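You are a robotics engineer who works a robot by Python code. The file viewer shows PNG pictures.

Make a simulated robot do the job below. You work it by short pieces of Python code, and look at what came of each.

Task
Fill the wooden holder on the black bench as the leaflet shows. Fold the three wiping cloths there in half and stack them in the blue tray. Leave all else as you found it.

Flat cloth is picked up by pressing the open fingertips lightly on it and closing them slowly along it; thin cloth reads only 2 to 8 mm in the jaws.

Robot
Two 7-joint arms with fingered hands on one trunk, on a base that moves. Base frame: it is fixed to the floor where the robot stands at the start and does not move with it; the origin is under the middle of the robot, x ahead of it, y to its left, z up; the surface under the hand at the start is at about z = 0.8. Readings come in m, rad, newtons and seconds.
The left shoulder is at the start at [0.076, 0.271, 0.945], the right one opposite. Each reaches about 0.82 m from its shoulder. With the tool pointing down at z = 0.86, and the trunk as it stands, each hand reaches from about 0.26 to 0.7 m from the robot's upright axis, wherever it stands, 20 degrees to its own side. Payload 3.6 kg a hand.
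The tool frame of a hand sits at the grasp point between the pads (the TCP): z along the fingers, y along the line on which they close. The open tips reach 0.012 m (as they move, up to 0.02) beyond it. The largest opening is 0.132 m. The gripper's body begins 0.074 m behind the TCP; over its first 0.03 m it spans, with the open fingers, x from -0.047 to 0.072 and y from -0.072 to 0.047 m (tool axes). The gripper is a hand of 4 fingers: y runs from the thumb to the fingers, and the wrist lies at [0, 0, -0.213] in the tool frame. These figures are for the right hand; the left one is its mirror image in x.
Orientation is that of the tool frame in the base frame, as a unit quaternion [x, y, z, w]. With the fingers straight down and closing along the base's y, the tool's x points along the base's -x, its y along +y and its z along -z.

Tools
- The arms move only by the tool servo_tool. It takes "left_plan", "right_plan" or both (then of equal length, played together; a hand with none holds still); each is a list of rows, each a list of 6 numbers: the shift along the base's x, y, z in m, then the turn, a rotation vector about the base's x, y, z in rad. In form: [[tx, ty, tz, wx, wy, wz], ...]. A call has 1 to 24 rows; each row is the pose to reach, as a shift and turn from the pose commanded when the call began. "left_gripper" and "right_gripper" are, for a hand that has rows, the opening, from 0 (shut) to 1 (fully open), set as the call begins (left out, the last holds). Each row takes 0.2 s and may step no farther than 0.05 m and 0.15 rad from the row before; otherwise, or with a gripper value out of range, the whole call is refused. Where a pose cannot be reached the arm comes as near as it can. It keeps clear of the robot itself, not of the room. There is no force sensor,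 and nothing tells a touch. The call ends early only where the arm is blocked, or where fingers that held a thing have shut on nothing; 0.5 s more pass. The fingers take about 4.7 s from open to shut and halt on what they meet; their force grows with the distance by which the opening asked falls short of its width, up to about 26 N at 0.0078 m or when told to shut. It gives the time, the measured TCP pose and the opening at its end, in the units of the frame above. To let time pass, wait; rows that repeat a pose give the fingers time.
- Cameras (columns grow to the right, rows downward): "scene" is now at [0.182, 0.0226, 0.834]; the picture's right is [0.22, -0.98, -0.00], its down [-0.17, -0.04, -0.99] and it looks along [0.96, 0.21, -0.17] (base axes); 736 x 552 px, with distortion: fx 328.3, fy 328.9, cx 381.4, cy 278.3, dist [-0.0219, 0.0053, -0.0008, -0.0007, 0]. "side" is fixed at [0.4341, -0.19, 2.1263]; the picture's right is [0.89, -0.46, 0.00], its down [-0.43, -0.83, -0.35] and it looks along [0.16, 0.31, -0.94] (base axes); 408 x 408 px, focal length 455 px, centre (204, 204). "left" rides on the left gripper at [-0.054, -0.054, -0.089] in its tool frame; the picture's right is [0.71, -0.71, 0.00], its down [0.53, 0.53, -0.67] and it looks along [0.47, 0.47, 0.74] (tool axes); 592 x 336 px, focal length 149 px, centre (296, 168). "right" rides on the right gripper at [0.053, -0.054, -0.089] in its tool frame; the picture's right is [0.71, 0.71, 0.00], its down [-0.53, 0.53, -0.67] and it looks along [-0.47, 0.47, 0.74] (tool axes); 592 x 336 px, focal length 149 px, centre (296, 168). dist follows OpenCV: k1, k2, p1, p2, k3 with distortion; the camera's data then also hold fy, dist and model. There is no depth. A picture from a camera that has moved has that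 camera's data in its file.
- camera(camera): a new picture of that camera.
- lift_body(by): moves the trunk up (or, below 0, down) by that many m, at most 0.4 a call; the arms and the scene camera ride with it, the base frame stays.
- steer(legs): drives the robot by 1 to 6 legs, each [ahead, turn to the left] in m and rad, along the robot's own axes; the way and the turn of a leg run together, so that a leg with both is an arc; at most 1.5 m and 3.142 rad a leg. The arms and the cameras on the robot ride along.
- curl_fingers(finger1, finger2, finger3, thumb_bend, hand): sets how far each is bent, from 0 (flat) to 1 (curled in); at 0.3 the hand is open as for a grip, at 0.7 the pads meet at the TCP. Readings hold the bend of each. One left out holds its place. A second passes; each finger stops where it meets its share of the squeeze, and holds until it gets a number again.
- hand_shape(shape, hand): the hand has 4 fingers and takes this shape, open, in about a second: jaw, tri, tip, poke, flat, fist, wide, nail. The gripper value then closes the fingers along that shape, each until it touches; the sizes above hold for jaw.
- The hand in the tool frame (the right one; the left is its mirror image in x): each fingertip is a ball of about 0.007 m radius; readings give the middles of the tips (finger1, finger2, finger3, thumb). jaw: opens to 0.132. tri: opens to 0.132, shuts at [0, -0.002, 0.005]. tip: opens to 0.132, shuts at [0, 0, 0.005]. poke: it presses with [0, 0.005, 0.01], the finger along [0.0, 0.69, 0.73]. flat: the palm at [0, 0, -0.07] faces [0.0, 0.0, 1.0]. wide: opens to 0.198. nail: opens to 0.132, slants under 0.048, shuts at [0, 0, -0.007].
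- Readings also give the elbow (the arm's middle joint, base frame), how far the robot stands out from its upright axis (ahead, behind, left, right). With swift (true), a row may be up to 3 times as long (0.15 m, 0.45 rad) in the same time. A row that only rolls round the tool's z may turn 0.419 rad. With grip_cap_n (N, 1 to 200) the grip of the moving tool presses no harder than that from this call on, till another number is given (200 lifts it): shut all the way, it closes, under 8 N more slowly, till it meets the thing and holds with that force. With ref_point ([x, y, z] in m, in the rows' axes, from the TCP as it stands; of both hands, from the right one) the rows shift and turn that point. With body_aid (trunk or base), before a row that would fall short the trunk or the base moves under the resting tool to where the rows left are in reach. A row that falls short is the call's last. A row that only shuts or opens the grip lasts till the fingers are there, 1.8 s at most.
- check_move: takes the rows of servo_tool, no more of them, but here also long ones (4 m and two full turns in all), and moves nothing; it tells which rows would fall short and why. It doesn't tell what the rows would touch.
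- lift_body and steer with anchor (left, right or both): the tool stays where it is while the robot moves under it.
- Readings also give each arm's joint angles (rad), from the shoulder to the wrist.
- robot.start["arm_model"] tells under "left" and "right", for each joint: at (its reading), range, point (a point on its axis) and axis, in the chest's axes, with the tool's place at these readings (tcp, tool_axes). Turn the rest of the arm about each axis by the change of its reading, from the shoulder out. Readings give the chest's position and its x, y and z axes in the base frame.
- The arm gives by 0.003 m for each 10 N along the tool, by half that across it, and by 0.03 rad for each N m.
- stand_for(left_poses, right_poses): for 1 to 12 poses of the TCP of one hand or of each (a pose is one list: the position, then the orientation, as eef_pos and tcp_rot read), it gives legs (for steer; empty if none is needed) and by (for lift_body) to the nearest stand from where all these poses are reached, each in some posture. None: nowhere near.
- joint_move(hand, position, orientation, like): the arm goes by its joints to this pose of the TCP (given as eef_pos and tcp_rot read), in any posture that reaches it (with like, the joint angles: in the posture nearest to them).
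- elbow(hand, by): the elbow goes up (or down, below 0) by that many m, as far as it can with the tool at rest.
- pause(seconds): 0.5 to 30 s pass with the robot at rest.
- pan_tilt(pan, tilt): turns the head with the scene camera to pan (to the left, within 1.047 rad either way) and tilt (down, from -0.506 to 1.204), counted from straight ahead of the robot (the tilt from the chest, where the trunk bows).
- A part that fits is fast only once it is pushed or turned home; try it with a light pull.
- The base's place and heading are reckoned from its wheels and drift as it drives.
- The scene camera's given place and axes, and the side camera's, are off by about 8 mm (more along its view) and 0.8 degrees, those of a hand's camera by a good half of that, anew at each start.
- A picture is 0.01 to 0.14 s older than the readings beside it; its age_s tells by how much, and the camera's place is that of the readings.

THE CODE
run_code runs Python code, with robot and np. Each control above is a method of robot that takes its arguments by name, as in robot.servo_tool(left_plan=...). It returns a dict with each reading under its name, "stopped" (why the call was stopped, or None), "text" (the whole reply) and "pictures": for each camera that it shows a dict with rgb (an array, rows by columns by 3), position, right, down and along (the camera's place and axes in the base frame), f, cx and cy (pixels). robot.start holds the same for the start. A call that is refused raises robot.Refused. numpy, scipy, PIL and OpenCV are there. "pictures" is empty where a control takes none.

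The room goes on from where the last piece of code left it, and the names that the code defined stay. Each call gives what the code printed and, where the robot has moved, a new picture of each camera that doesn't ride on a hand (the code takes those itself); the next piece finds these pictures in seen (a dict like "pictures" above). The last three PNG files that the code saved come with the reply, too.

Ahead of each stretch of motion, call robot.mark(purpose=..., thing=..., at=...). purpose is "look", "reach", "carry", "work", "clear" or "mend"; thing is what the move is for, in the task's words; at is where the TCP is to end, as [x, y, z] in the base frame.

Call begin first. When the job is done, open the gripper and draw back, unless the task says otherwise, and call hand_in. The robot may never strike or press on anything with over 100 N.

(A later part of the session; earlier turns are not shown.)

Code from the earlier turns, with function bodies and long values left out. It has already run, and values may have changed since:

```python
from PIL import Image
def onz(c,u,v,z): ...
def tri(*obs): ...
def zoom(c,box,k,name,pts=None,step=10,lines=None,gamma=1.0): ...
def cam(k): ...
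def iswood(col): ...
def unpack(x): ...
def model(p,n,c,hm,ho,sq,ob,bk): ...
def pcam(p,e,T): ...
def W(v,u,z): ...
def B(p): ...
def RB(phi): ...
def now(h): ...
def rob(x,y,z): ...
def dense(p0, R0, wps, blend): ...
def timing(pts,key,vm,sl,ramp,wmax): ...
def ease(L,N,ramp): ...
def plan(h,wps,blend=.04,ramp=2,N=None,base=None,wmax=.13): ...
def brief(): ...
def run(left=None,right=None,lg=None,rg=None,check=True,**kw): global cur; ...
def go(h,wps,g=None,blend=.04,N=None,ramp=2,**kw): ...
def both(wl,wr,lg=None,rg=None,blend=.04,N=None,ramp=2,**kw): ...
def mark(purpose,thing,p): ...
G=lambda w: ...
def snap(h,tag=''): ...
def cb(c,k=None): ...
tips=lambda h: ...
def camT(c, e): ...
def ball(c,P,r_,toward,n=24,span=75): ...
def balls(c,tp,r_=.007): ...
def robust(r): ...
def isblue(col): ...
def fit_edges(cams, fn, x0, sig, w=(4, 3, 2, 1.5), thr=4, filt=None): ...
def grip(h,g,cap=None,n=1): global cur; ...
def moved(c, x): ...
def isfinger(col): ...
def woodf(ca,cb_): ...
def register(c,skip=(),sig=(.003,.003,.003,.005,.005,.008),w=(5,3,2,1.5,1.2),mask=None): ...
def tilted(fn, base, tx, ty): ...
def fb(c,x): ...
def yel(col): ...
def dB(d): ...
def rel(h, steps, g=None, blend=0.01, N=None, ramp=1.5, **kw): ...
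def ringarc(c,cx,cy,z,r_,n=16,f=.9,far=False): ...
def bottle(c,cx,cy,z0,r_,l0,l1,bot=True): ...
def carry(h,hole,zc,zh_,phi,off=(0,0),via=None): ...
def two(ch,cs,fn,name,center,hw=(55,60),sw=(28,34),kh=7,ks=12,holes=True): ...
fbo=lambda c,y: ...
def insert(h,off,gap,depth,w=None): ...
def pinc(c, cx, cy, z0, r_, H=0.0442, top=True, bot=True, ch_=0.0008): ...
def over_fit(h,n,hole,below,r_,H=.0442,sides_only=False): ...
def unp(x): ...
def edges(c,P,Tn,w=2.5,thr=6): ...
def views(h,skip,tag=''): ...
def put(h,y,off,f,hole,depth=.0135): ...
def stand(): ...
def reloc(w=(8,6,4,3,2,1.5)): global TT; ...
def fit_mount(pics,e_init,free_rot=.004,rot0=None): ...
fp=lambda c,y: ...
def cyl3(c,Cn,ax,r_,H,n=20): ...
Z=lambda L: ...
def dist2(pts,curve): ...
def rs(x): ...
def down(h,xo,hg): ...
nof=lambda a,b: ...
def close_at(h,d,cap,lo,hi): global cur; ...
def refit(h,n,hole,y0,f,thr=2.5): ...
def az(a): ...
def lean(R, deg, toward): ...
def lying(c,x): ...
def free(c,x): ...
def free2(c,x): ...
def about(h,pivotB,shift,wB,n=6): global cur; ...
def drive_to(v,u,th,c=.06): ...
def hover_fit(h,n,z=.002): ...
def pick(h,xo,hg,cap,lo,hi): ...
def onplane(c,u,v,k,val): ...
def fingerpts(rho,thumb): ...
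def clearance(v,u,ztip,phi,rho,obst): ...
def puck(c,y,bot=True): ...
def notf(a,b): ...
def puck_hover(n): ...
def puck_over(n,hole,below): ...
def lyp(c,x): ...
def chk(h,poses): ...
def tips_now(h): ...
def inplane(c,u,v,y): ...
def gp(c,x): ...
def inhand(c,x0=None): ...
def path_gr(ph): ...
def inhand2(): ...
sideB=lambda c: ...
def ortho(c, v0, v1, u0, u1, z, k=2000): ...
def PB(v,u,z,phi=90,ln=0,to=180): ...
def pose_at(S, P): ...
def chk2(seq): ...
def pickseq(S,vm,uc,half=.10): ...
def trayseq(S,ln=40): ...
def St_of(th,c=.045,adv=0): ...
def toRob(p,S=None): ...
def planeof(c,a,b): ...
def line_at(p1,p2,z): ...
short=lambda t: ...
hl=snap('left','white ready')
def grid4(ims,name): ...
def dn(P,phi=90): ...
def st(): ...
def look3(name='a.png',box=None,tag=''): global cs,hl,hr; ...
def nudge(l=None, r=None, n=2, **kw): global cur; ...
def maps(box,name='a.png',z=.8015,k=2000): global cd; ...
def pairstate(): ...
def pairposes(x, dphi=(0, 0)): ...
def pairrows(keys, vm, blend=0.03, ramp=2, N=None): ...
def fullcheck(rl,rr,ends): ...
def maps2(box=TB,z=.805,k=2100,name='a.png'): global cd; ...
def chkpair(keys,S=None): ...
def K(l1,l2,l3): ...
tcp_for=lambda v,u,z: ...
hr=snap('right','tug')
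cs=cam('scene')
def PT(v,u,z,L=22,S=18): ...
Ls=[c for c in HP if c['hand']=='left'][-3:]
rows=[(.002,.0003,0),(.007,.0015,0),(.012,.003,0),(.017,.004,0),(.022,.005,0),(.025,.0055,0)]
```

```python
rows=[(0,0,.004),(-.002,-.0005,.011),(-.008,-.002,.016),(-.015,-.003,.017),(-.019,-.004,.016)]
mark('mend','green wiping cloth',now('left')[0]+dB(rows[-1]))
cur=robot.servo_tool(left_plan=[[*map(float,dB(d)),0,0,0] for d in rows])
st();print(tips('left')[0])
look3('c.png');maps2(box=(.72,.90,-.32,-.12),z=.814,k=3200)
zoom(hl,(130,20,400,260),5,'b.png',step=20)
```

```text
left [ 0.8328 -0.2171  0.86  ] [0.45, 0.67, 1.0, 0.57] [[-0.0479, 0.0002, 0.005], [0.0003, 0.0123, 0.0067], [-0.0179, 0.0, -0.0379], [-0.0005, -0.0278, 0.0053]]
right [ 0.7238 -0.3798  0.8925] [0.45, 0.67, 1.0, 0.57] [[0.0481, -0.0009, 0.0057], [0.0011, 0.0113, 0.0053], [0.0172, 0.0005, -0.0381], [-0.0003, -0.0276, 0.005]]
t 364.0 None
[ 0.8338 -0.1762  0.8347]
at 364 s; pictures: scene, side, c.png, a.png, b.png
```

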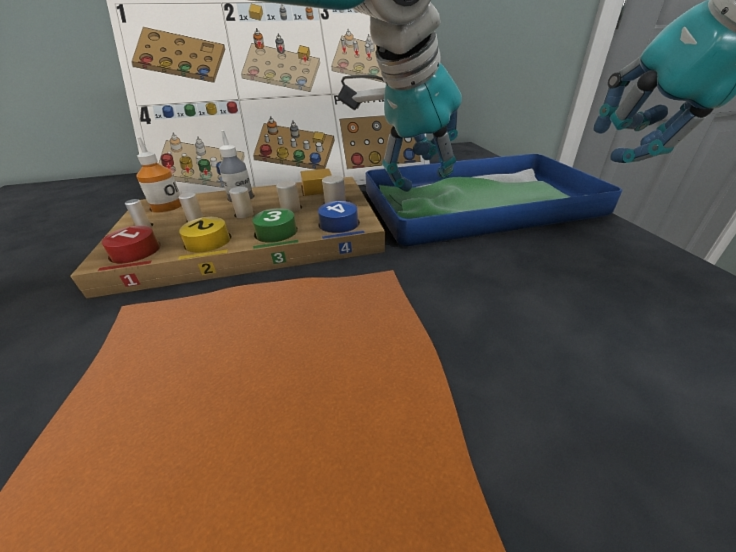

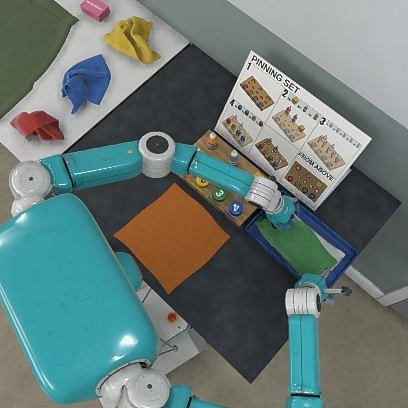

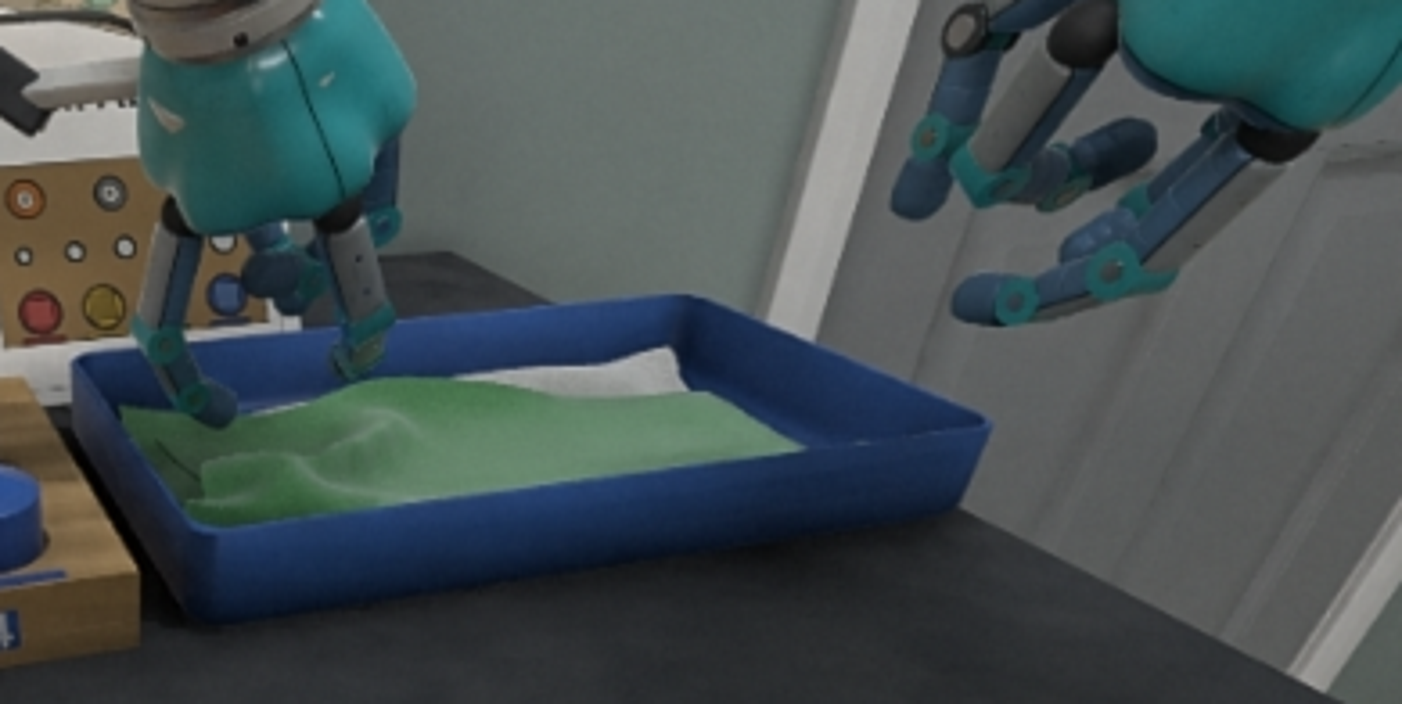

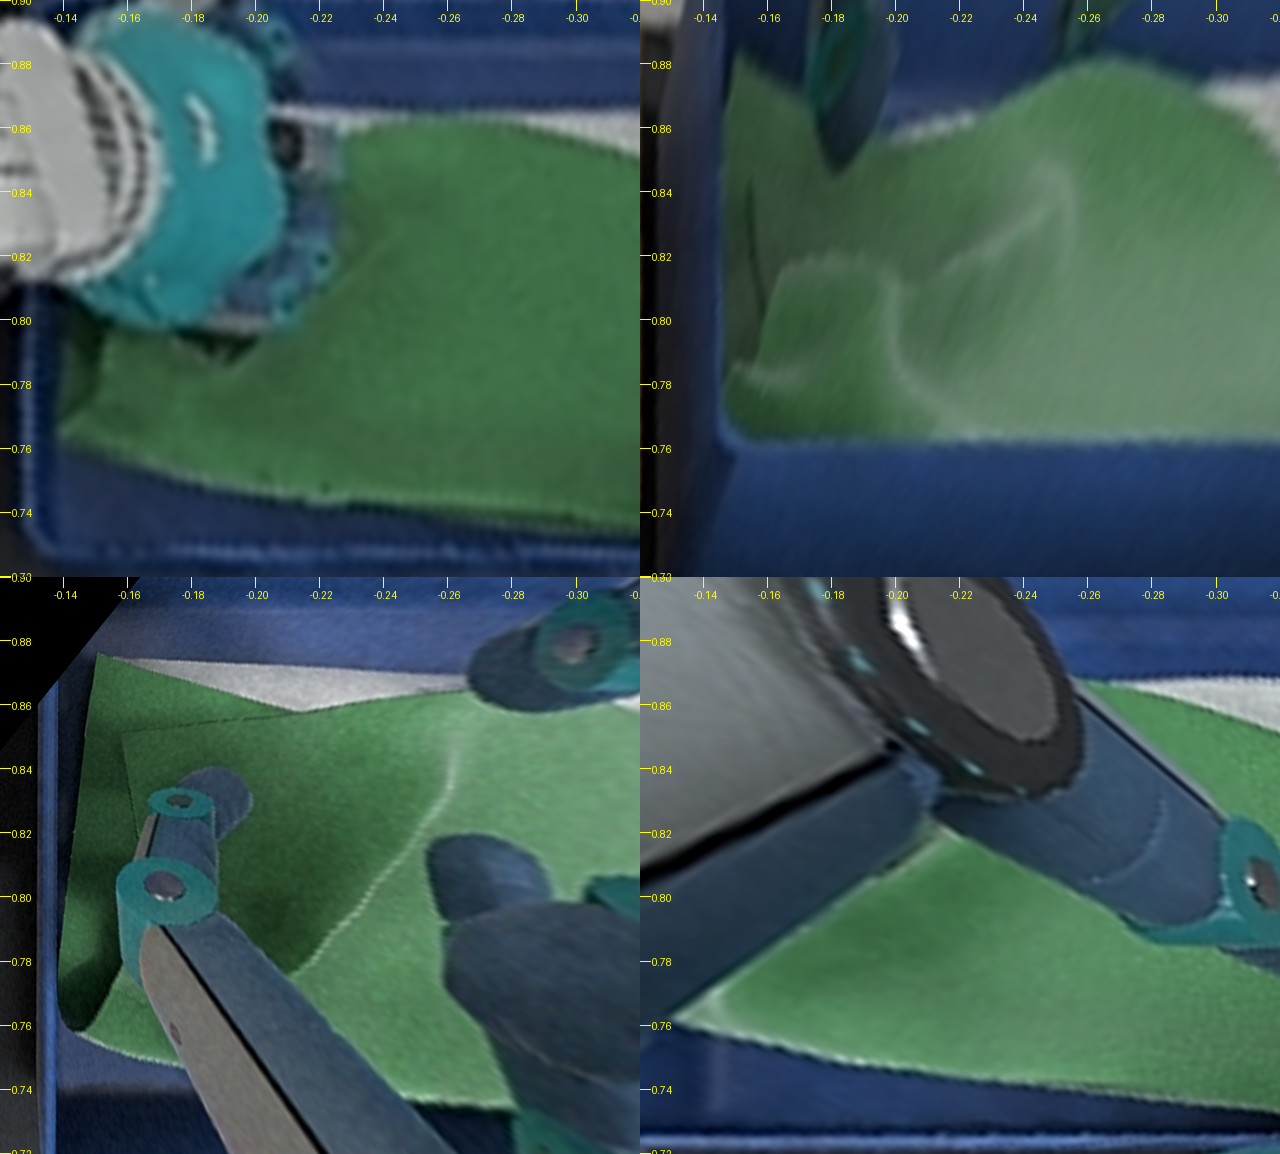

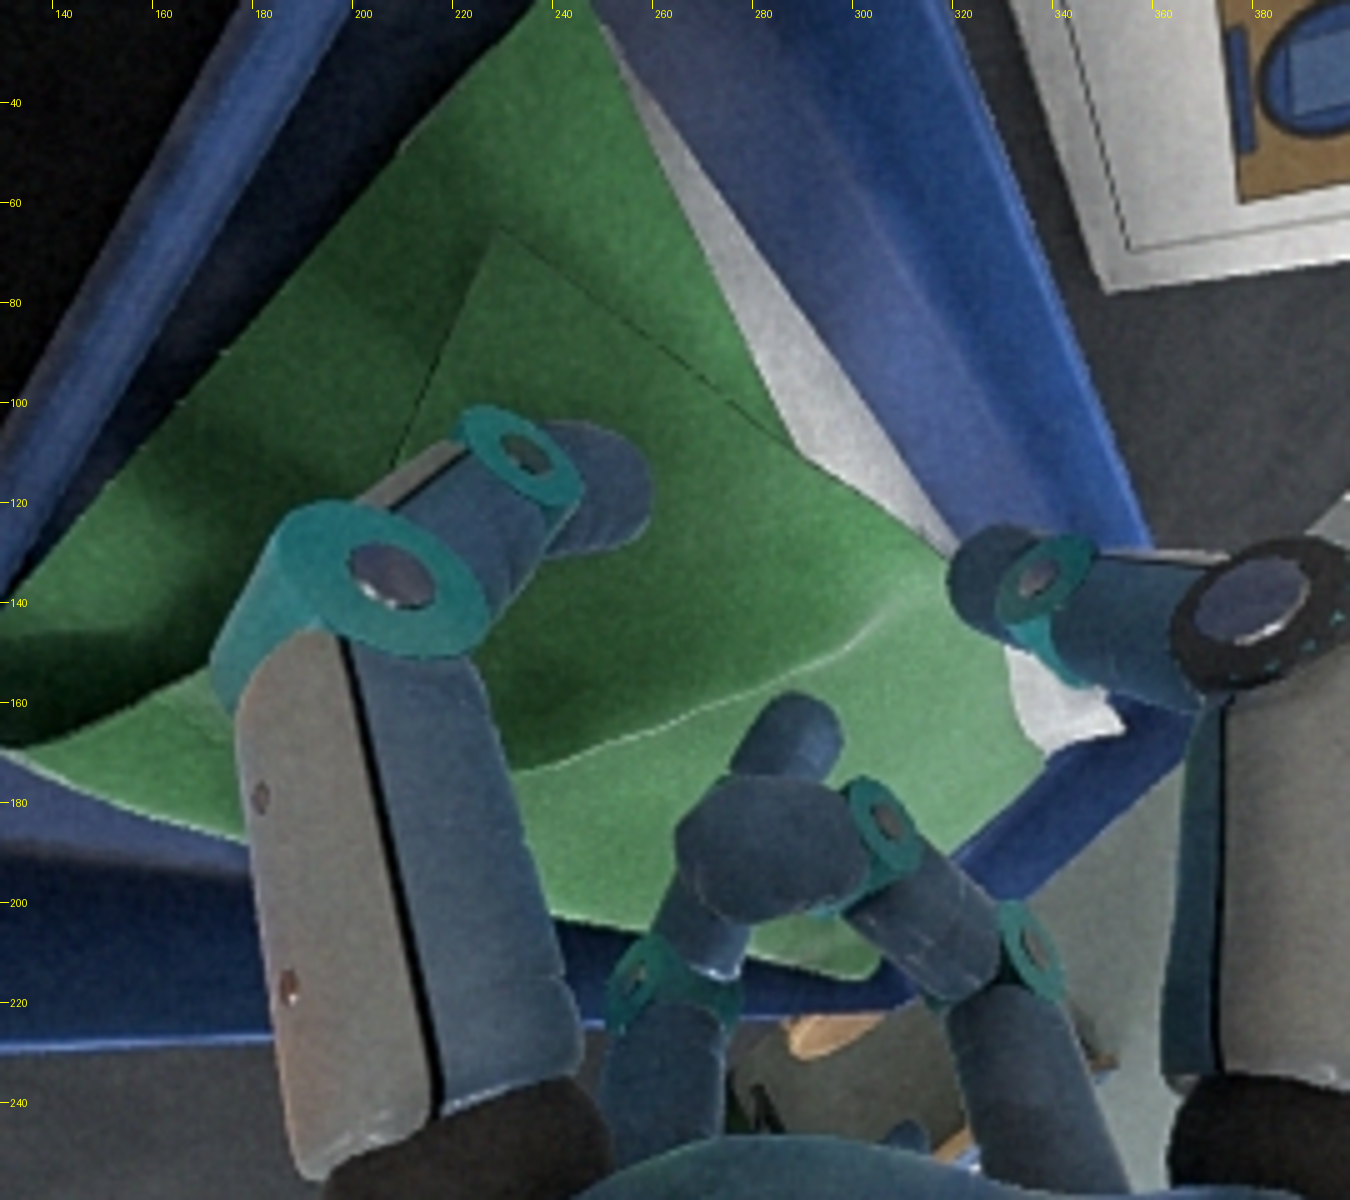

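```python
p=tips('left')[0];d0=.8200-p[2]
rows=[(0,0,d0*.3),(0,0,d0*.7),(0,0,d0*.93),(0,0,d0),(.002,.0007,d0),(.006,.002,d0),(.010,.0035,d0)]
mark('mend','green wiping cloth',now('left')[0]+dB(rows[-1]))
cur=robot.servo_tool(left_plan=[[*map(float,dB(d)),0,0,0] for d in rows])
st();print(tips('left')[0])
look3('c.png');maps2(box=(.72,.90,-.32,-.12),z=.814,k=3200)
zoom(hl,(130,0,400,240),5,'b.png',step=20)
```

```text
left [ 0.8434 -0.2131  0.8458] [0.46, 0.67, 1.0, 0.57] [[-0.0467, -0.0004, 0.0055], [0.0003, 0.0123, 0.0067], [-0.0179, 0.0, -0.0379], [-0.0005, -0.0278, 0.0053]]
right [ 0.7238 -0.3797  0.8926] [0.45, 0.67, 1.0, 0.57] [[0.0481, -0.0009, 0.0057], [0.0011, 0.0113, 0.0053], [0.0172, 0.0005, -0.0381], [-0.0003, -0.0276, 0.005]]
t 365.7 None
[ 0.8452 -0.1733  0.8208]
at 366 s; pictures: scene, side, c.png, a.png, b.png
```

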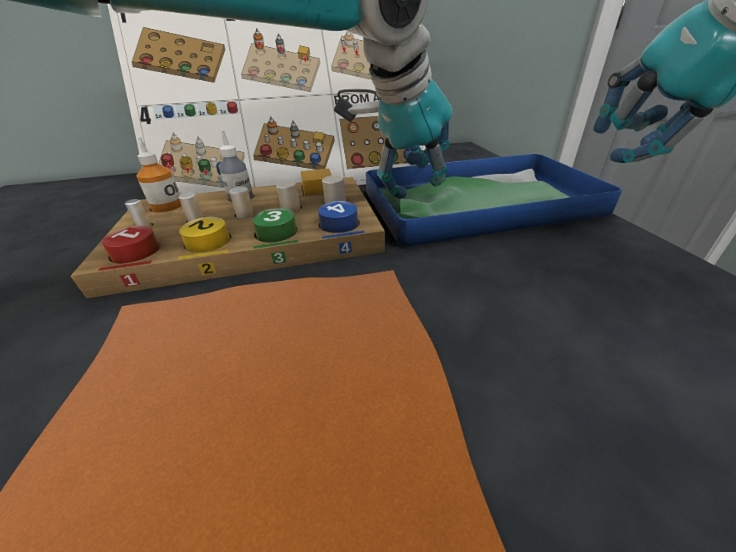

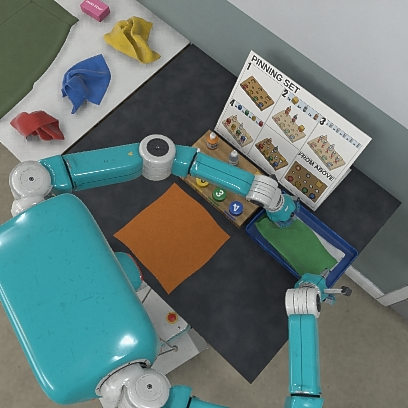

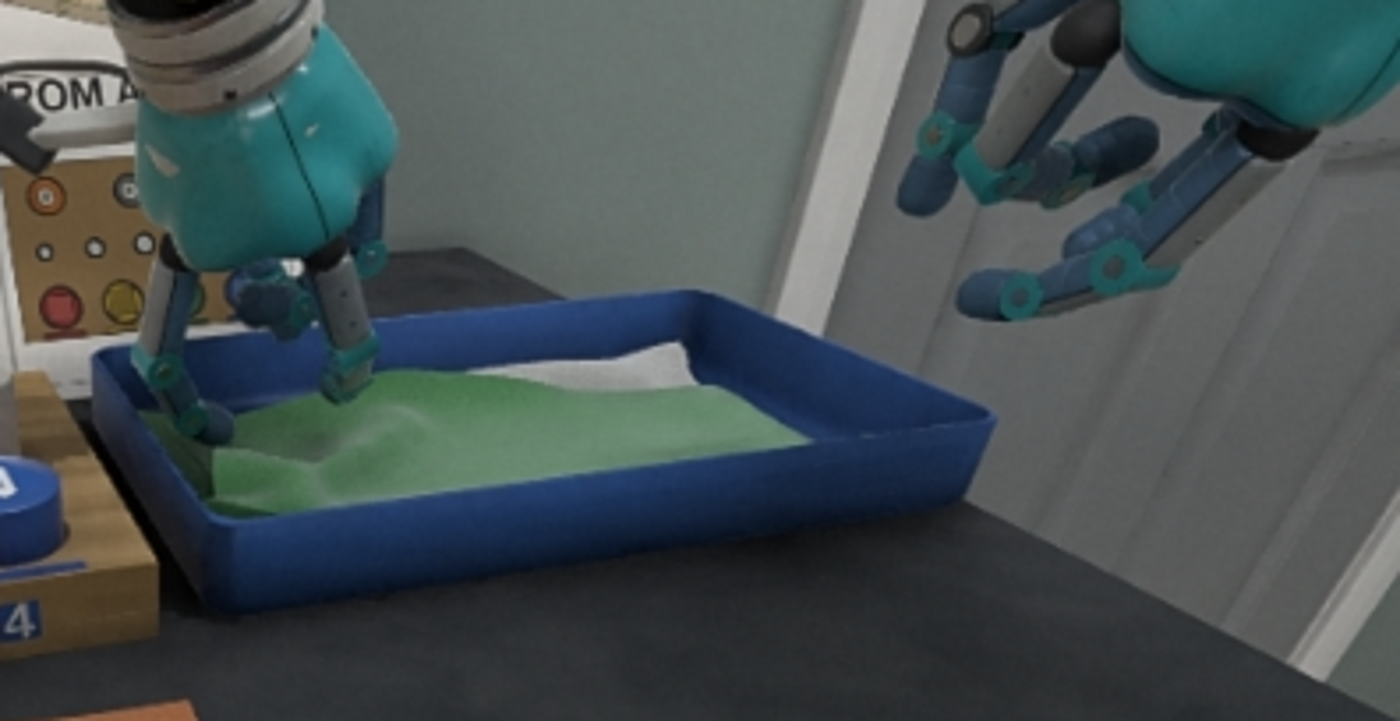

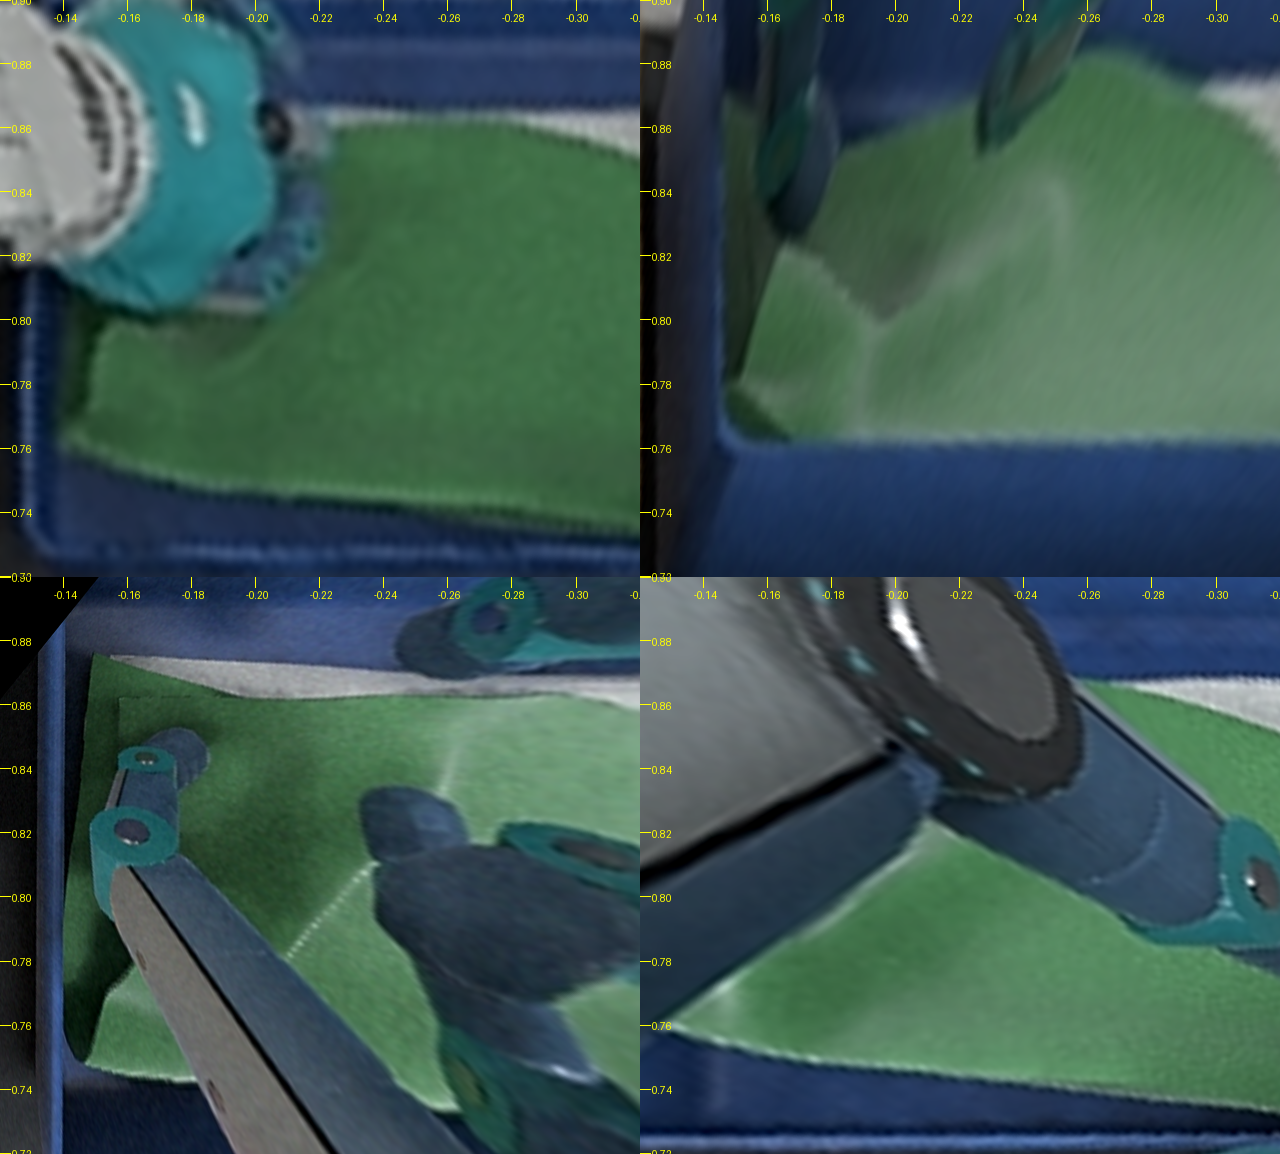

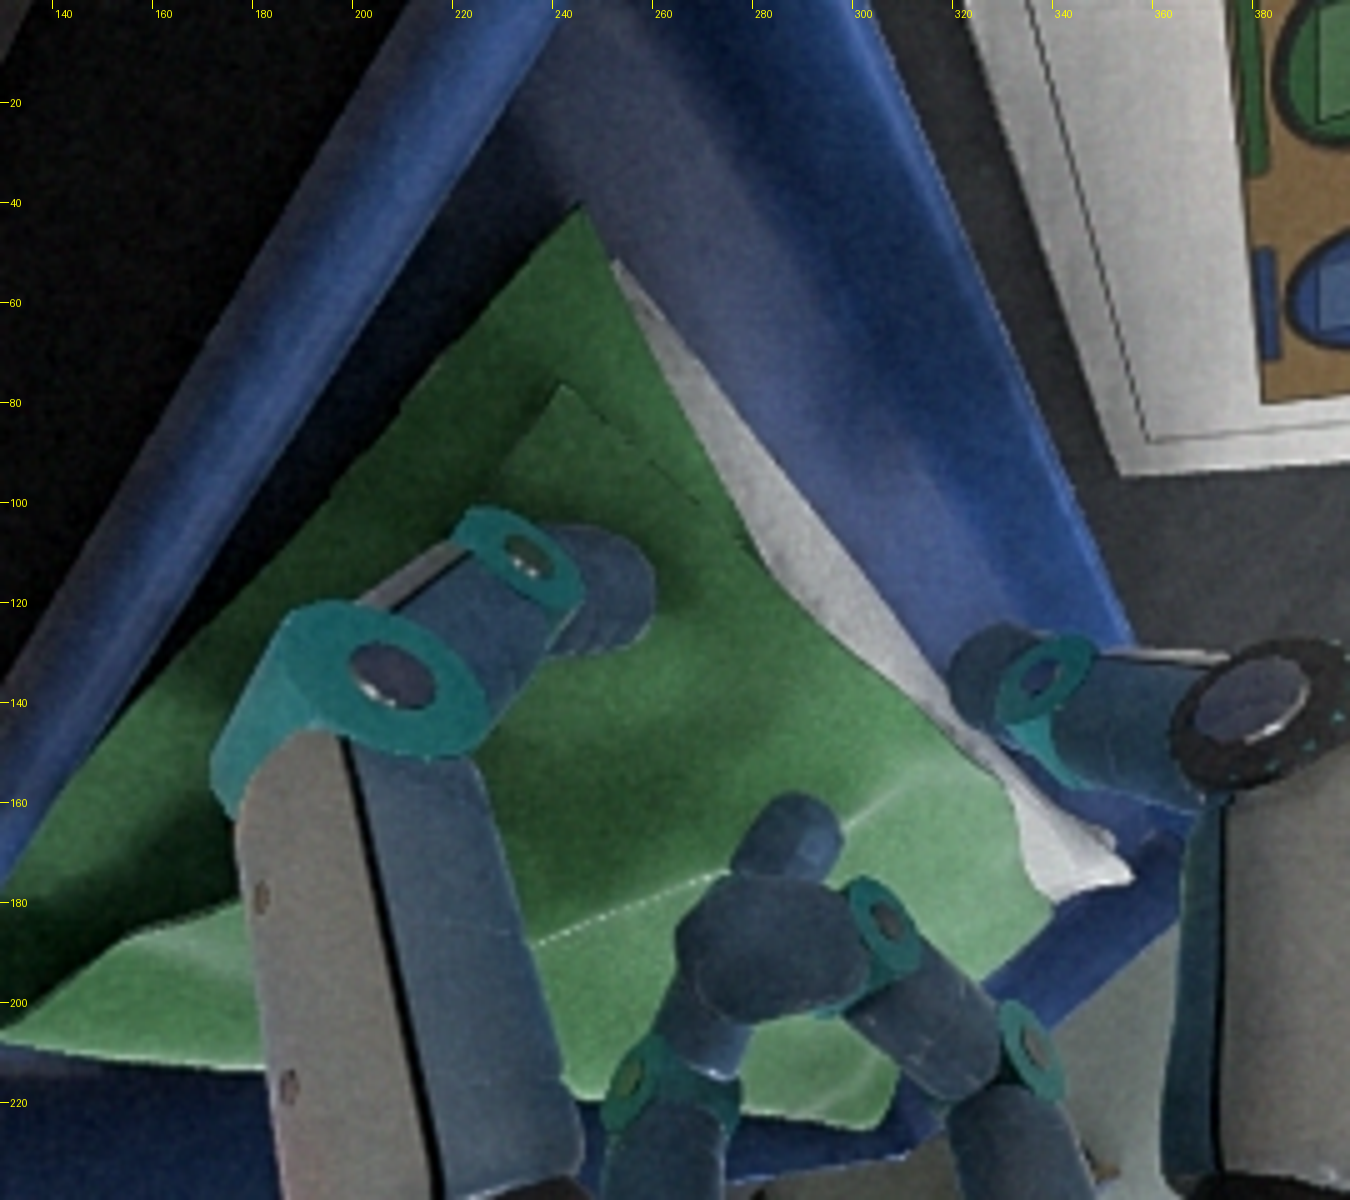

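```python
rows=[(.002,.001,0),(.006,.003,0),(.010,.005,0),(.0115,.0055,.001),(.0115,.0055,.007),(.009,.004,.02),(.002,.002,.038),(-.008,0,.052),(-.014,0,.058)]
mark('mend','green wiping cloth',now('left')[0]+dB(rows[-1]))
cur=robot.servo_tool(left_plan=[[*map(float,dB(d)),0,0,0] for d in rows])
st();print(tips('left')[0])
look3('c.png');maps2(z=.812)
zoom(hl,(130,0,400,240),5,'b.png',step=20)
```

```text
left [ 0.8289 -0.2131  0.9037] [0.45, 0.67, 1.0, 0.57] [[-0.0483, -0.0002, 0.005], [0.0003, 0.0123, 0.0067], [-0.0179, 0.0, -0.0379], [-0.0005, -0.0278, 0.0053]]
right [ 0.7239 -0.3798  0.8925] [0.45, 0.67, 1.0, 0.57] [[0.0481, -0.0009, 0.0057], [0.0011, 0.0113, 0.0053], [0.0172, 0.0005, -0.0381], [-0.0003, -0.0276, 0.005]]
t 368.0 None
[ 0.8304 -0.1717  0.8783]
at 368 s; pictures: scene, side, c.png, a.png, b.png
```

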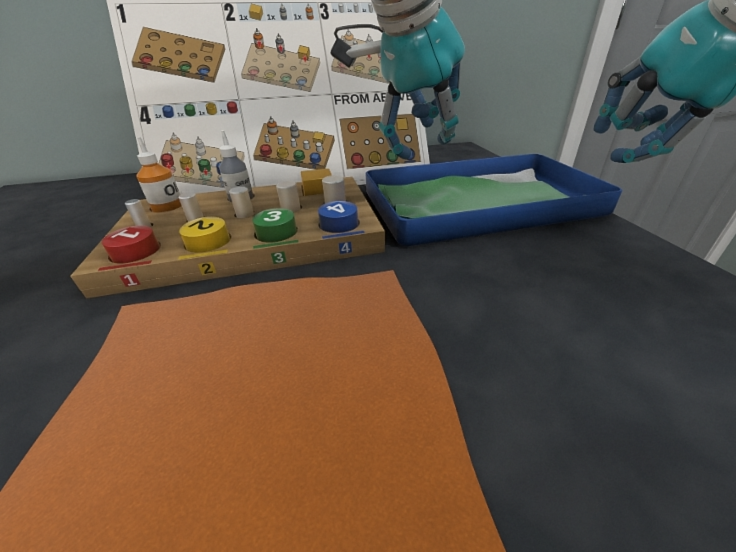

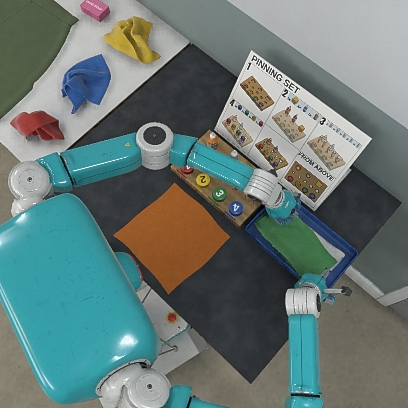

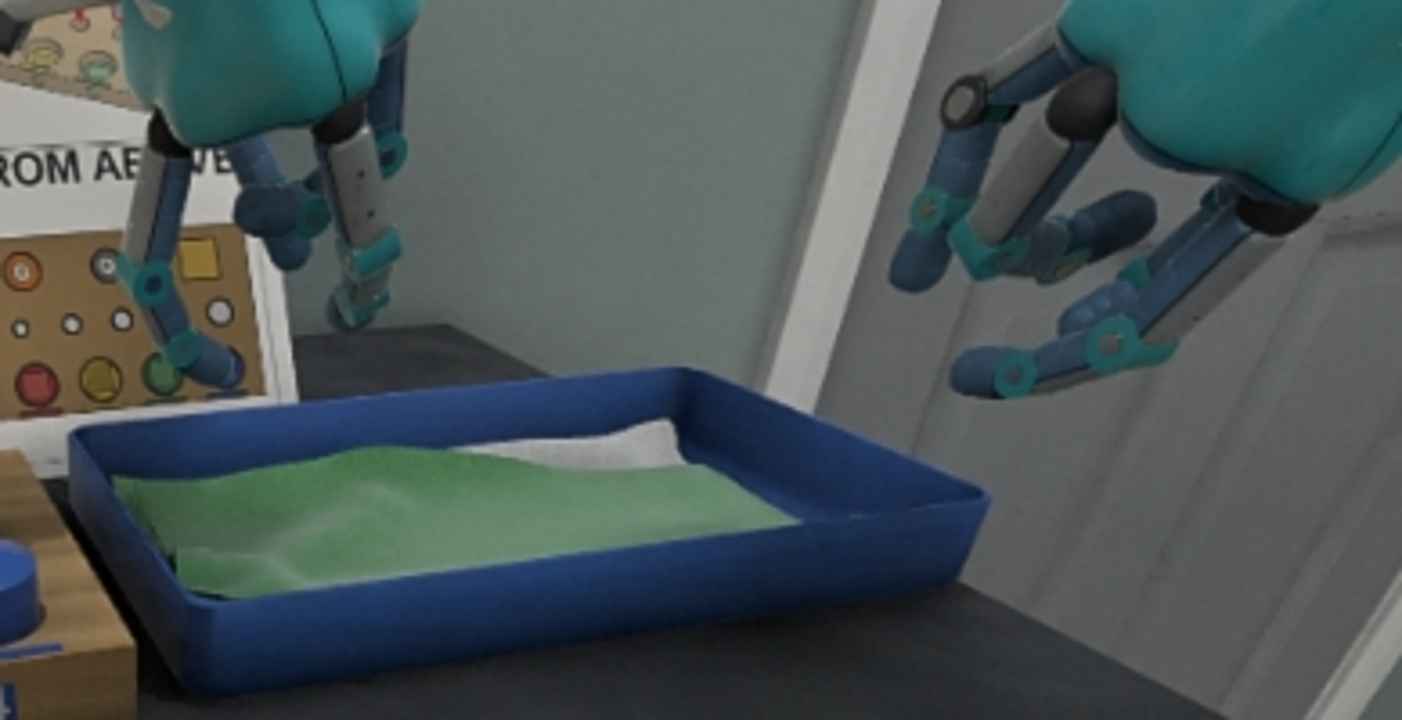

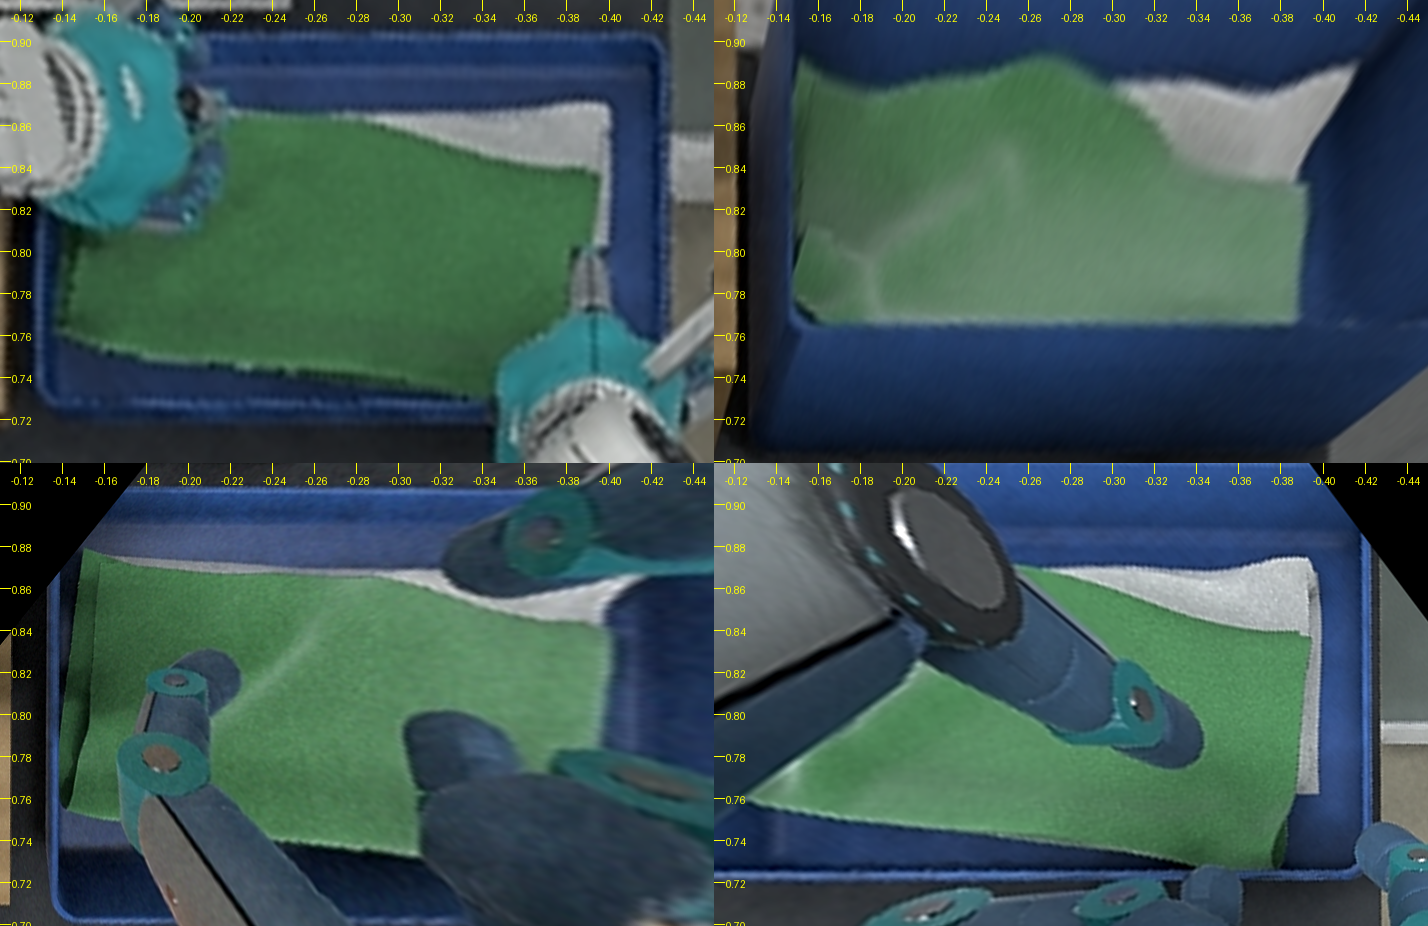

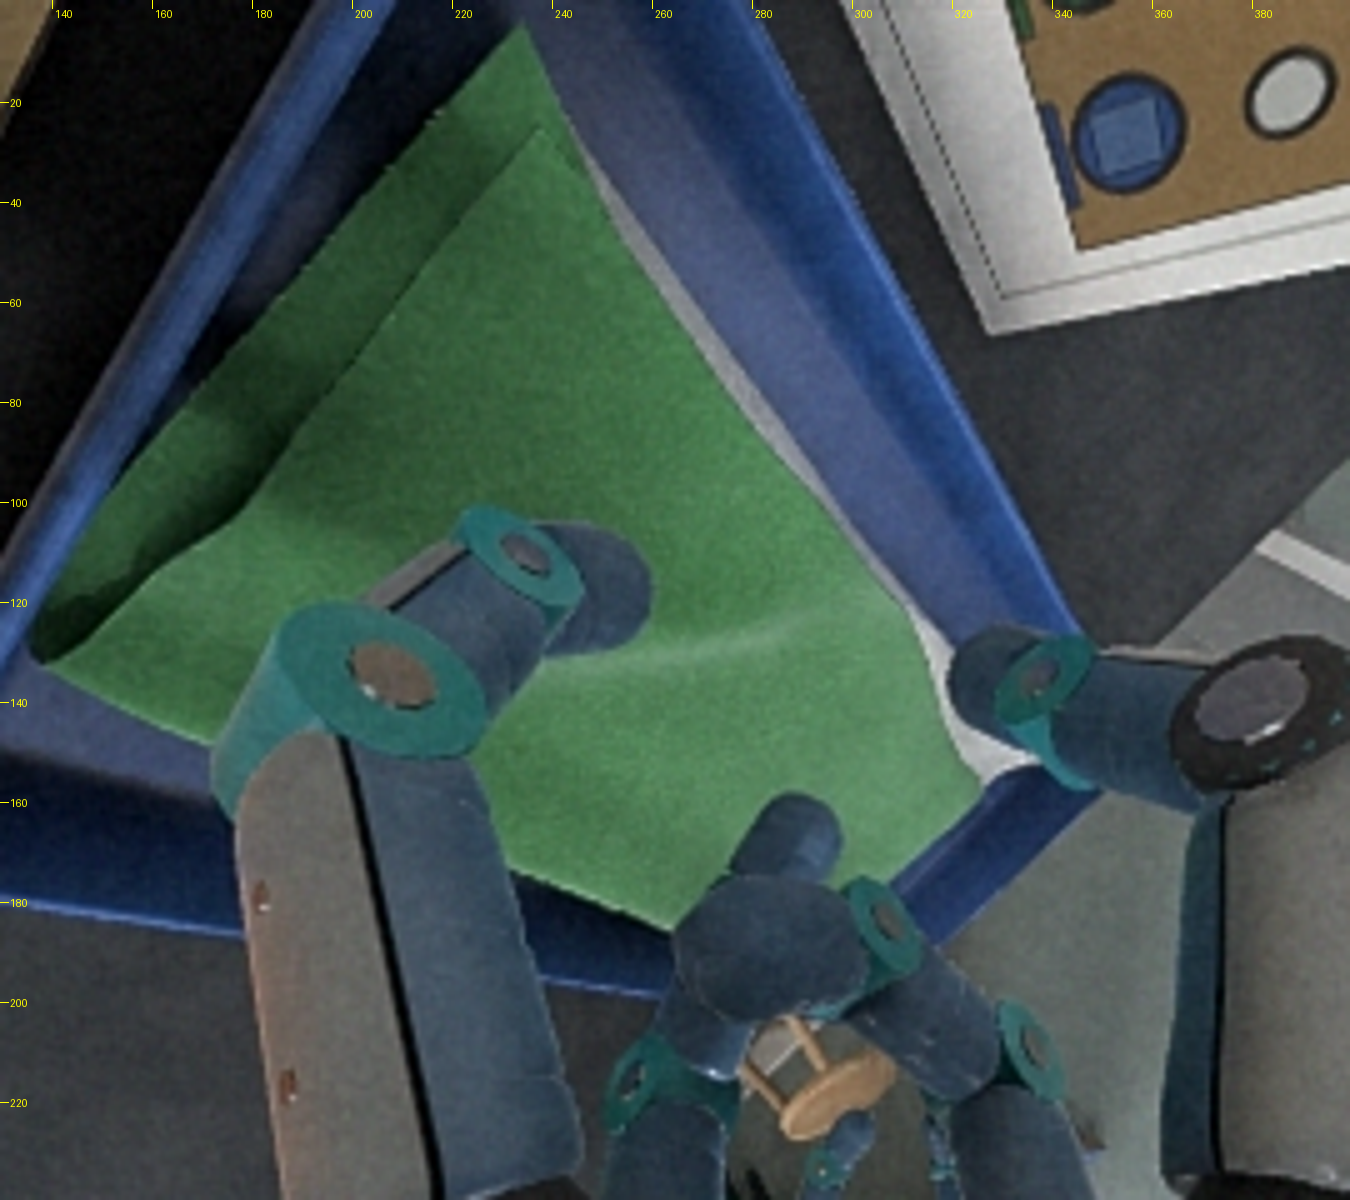

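```python
cd=cam('side')
box=(.40,.73,-.16,.20)
a=ortho(sideB(cd),*box,.8015,1900);b=ortho(cb(cs,'scene'),*box,.8015,1900)
Image.fromarray(np.concatenate([np.array(a),np.array(b)],1)).save('a.png')
zoom(hr,(280,60,420,200),8,'b.png',step=10)
PL=(.551,.118,.8146);PR=(.539,-.085,.8106)
wl=[(W(.70,-.14,.915),lean(lean(RB(90),14,180),10,90),.04),(W(.60,.06,.885),RB(90),.04),(W(PL[0],PL[1],.845),RB(90),.025)]
wr=[(W(.65,-.33,.895),lean(RB(90),16,180),.04),(W(.57,-.145,.875),RB(90),.04),(W(PR[0],PR[1],.842),RB(90),.025)]
N=max(len(plan('left',wl,.05)),len(plan('right',wr,.05)));rl=plan('left',wl,.05,2,N);rr=plan('right',wr,.05,2,N)
print(N,robot.check_move(left_plan=rl.tolist(),right_plan=rr.tolist())['text'].split('left fingertips')[0])
for x,y in zip(rl,rr):
    pl,pr=B(now('left')[0]+x[:3]),B(now('right')[0]+y[:3]);print(pl,pr,round(np.linalg.norm(pl-pr),3))
```

```text
15 every row is in reach

[ 0.8205 -0.2083  0.9044] [ 0.7175 -0.3755  0.8927] 0.197
[ 0.7953 -0.1941  0.9066] [ 0.6981 -0.3624  0.8934] 0.195
[ 0.7618 -0.175   0.9096] [ 0.6732 -0.3439  0.8939] 0.191
[ 0.7286 -0.1552  0.9122] [ 0.6519 -0.3212  0.8932] 0.184
[ 0.7001 -0.1292  0.9121] [ 0.6353 -0.295   0.8912] 0.179
[ 0.6787 -0.0973  0.9086] [ 0.6227 -0.2668  0.8882] 0.18
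[ 0.6615 -0.063   0.9034] [ 0.6104 -0.2383  0.8851] 0.184
[ 0.6443 -0.0287  0.8983] [ 0.5981 -0.2099  0.882 ] 0.188
[0.6272 0.0057 0.8932] [ 0.5859 -0.1818  0.8788] 0.192
[0.6102 0.038  0.887 ] [ 0.5746 -0.1567  0.8737] 0.198
[0.5939 0.0642 0.878 ] [ 0.5643 -0.1351  0.8668] 0.202
[0.5787 0.0849 0.8674] [ 0.5552 -0.1165  0.8589] 0.203
[0.5648 0.1016 0.8563] [ 0.547  -0.1005  0.8505] 0.203
[0.5545 0.1139 0.8478] [ 0.541  -0.0889  0.8441] 0.203
[0.551 0.118 0.845] [ 0.539 -0.085  0.842] 0.203
at 368 s; pictures: scene, side, a.png, b.png
```

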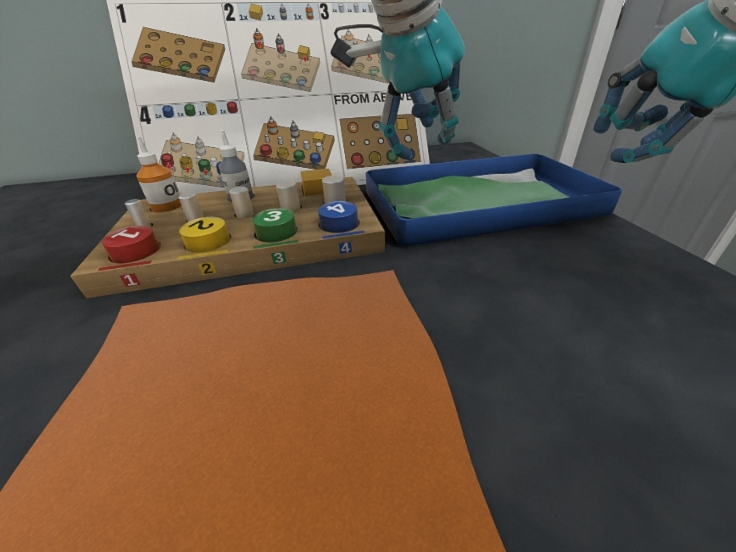

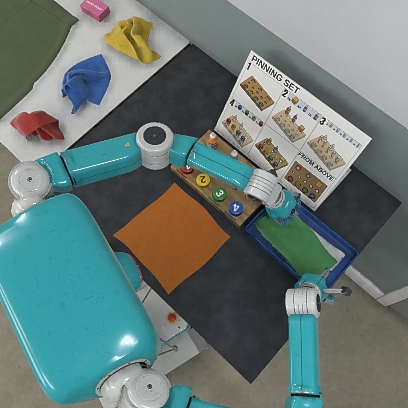

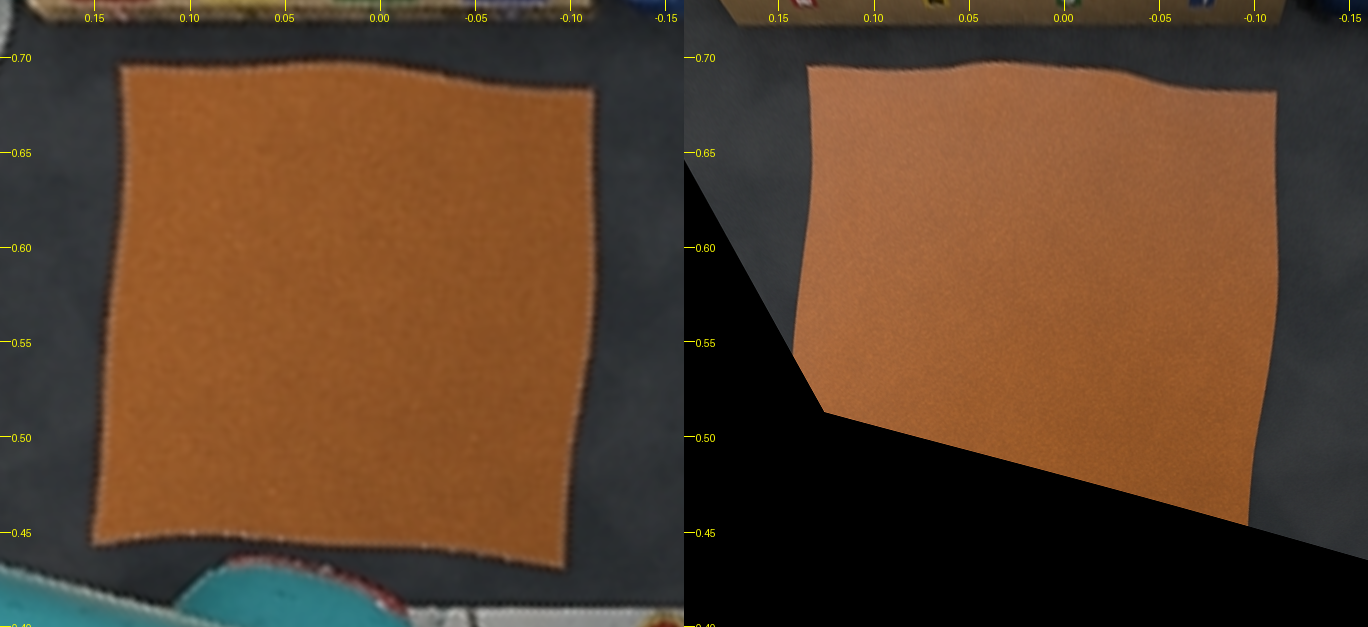

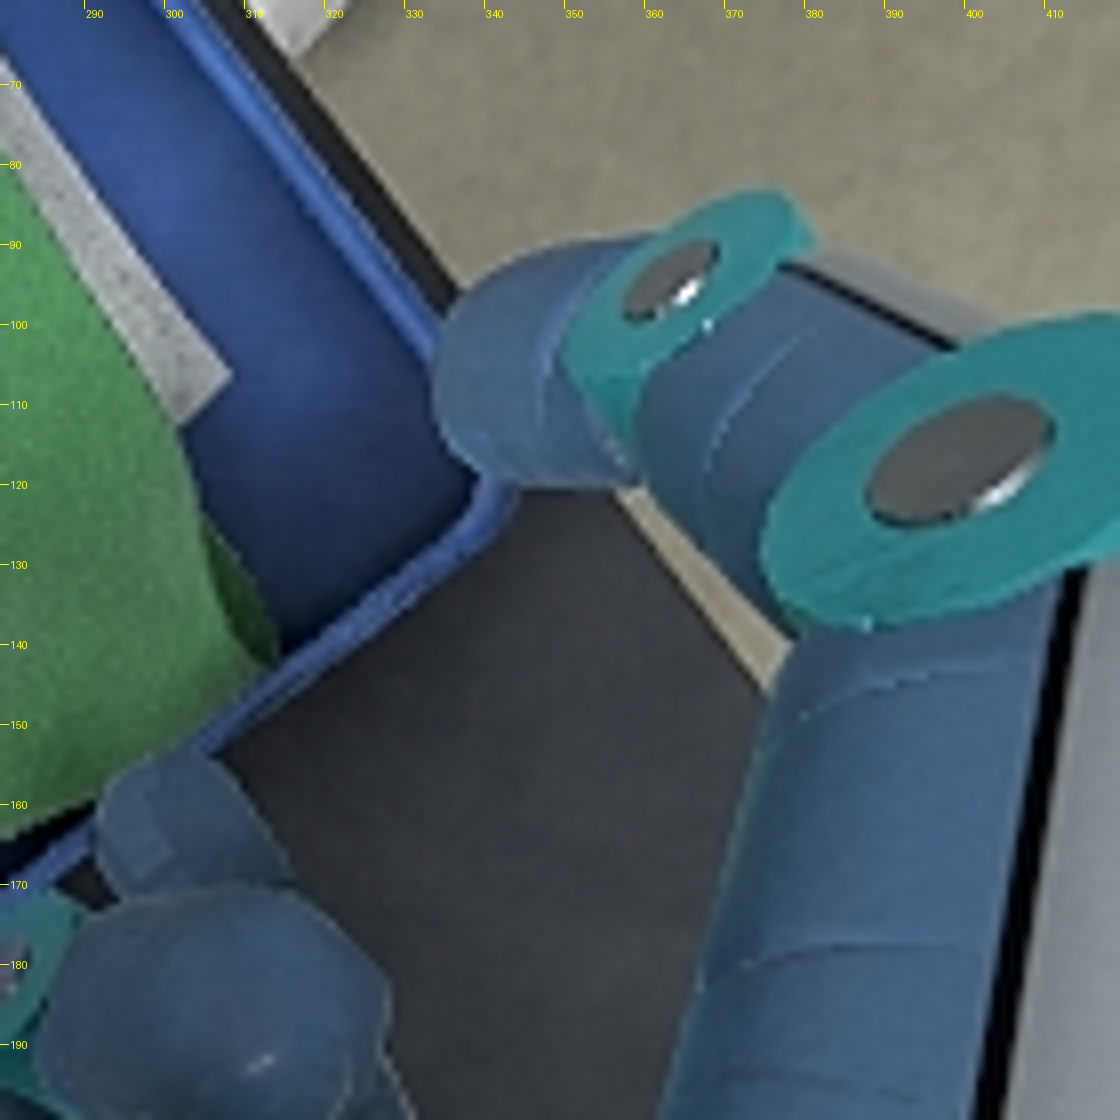

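```python
PL=(.551,.117,.8146);PR=(.539,-.086,.8106);PH=87
wl=[(W(.70,-.135,.917),lean(lean(RB(89),14,180),10,90),.04),(W(.60,.06,.885),RB(PH),.04),(W(PL[0],PL[1],.845),RB(PH),.025)]
wr=[(W(.64,-.345,.895),lean(RB(89),16,180),.04),(W(.57,-.15,.875),RB(PH),.04),(W(PR[0],PR[1],.842),RB(PH),.025)]
mark('reach','orange wiping cloth',W(*PR))
both(wl,wr,blend=.05)
for h in('left','right'): cur=robot.curl_fingers(hand=h,finger2=.69,thumb_bend=.47)
st();print(B(cur['left_elbow']),B(cur['right_elbow']))
look3('c.png');maps((.41,.72,-.16,.20),k=1800)
```

```text
left [0.5508 0.117  0.8454] [0.45, 0.69, 1.0, 0.47] [[-0.0483, -0.0002, 0.005], [0.0005, 0.0087, 0.0048], [-0.0179, 0.0, -0.0379], [0.0, -0.0451, 0.005]]
right [ 0.5389 -0.0858  0.8425] [0.45, 0.69, 1.0, 0.47] [[0.0481, -0.0009, 0.0057], [-0.0001, 0.0089, 0.0055], [0.0172, 0.0005, -0.0381], [0.0002, -0.0444, 0.0046]]
t 373.3 None
[0.6634 0.3827 1.0669] [ 0.5125 -0.3733  1.053 ]
[[0.5421 0.1171 0.8406]
 [0.5959 0.1144 0.8405]] [[ 0.5301 -0.0852  0.837 ]
 [ 0.5833 -0.0884  0.8378]]
at 373 s; pictures: scene, side, b.png, c.png, a.png
```

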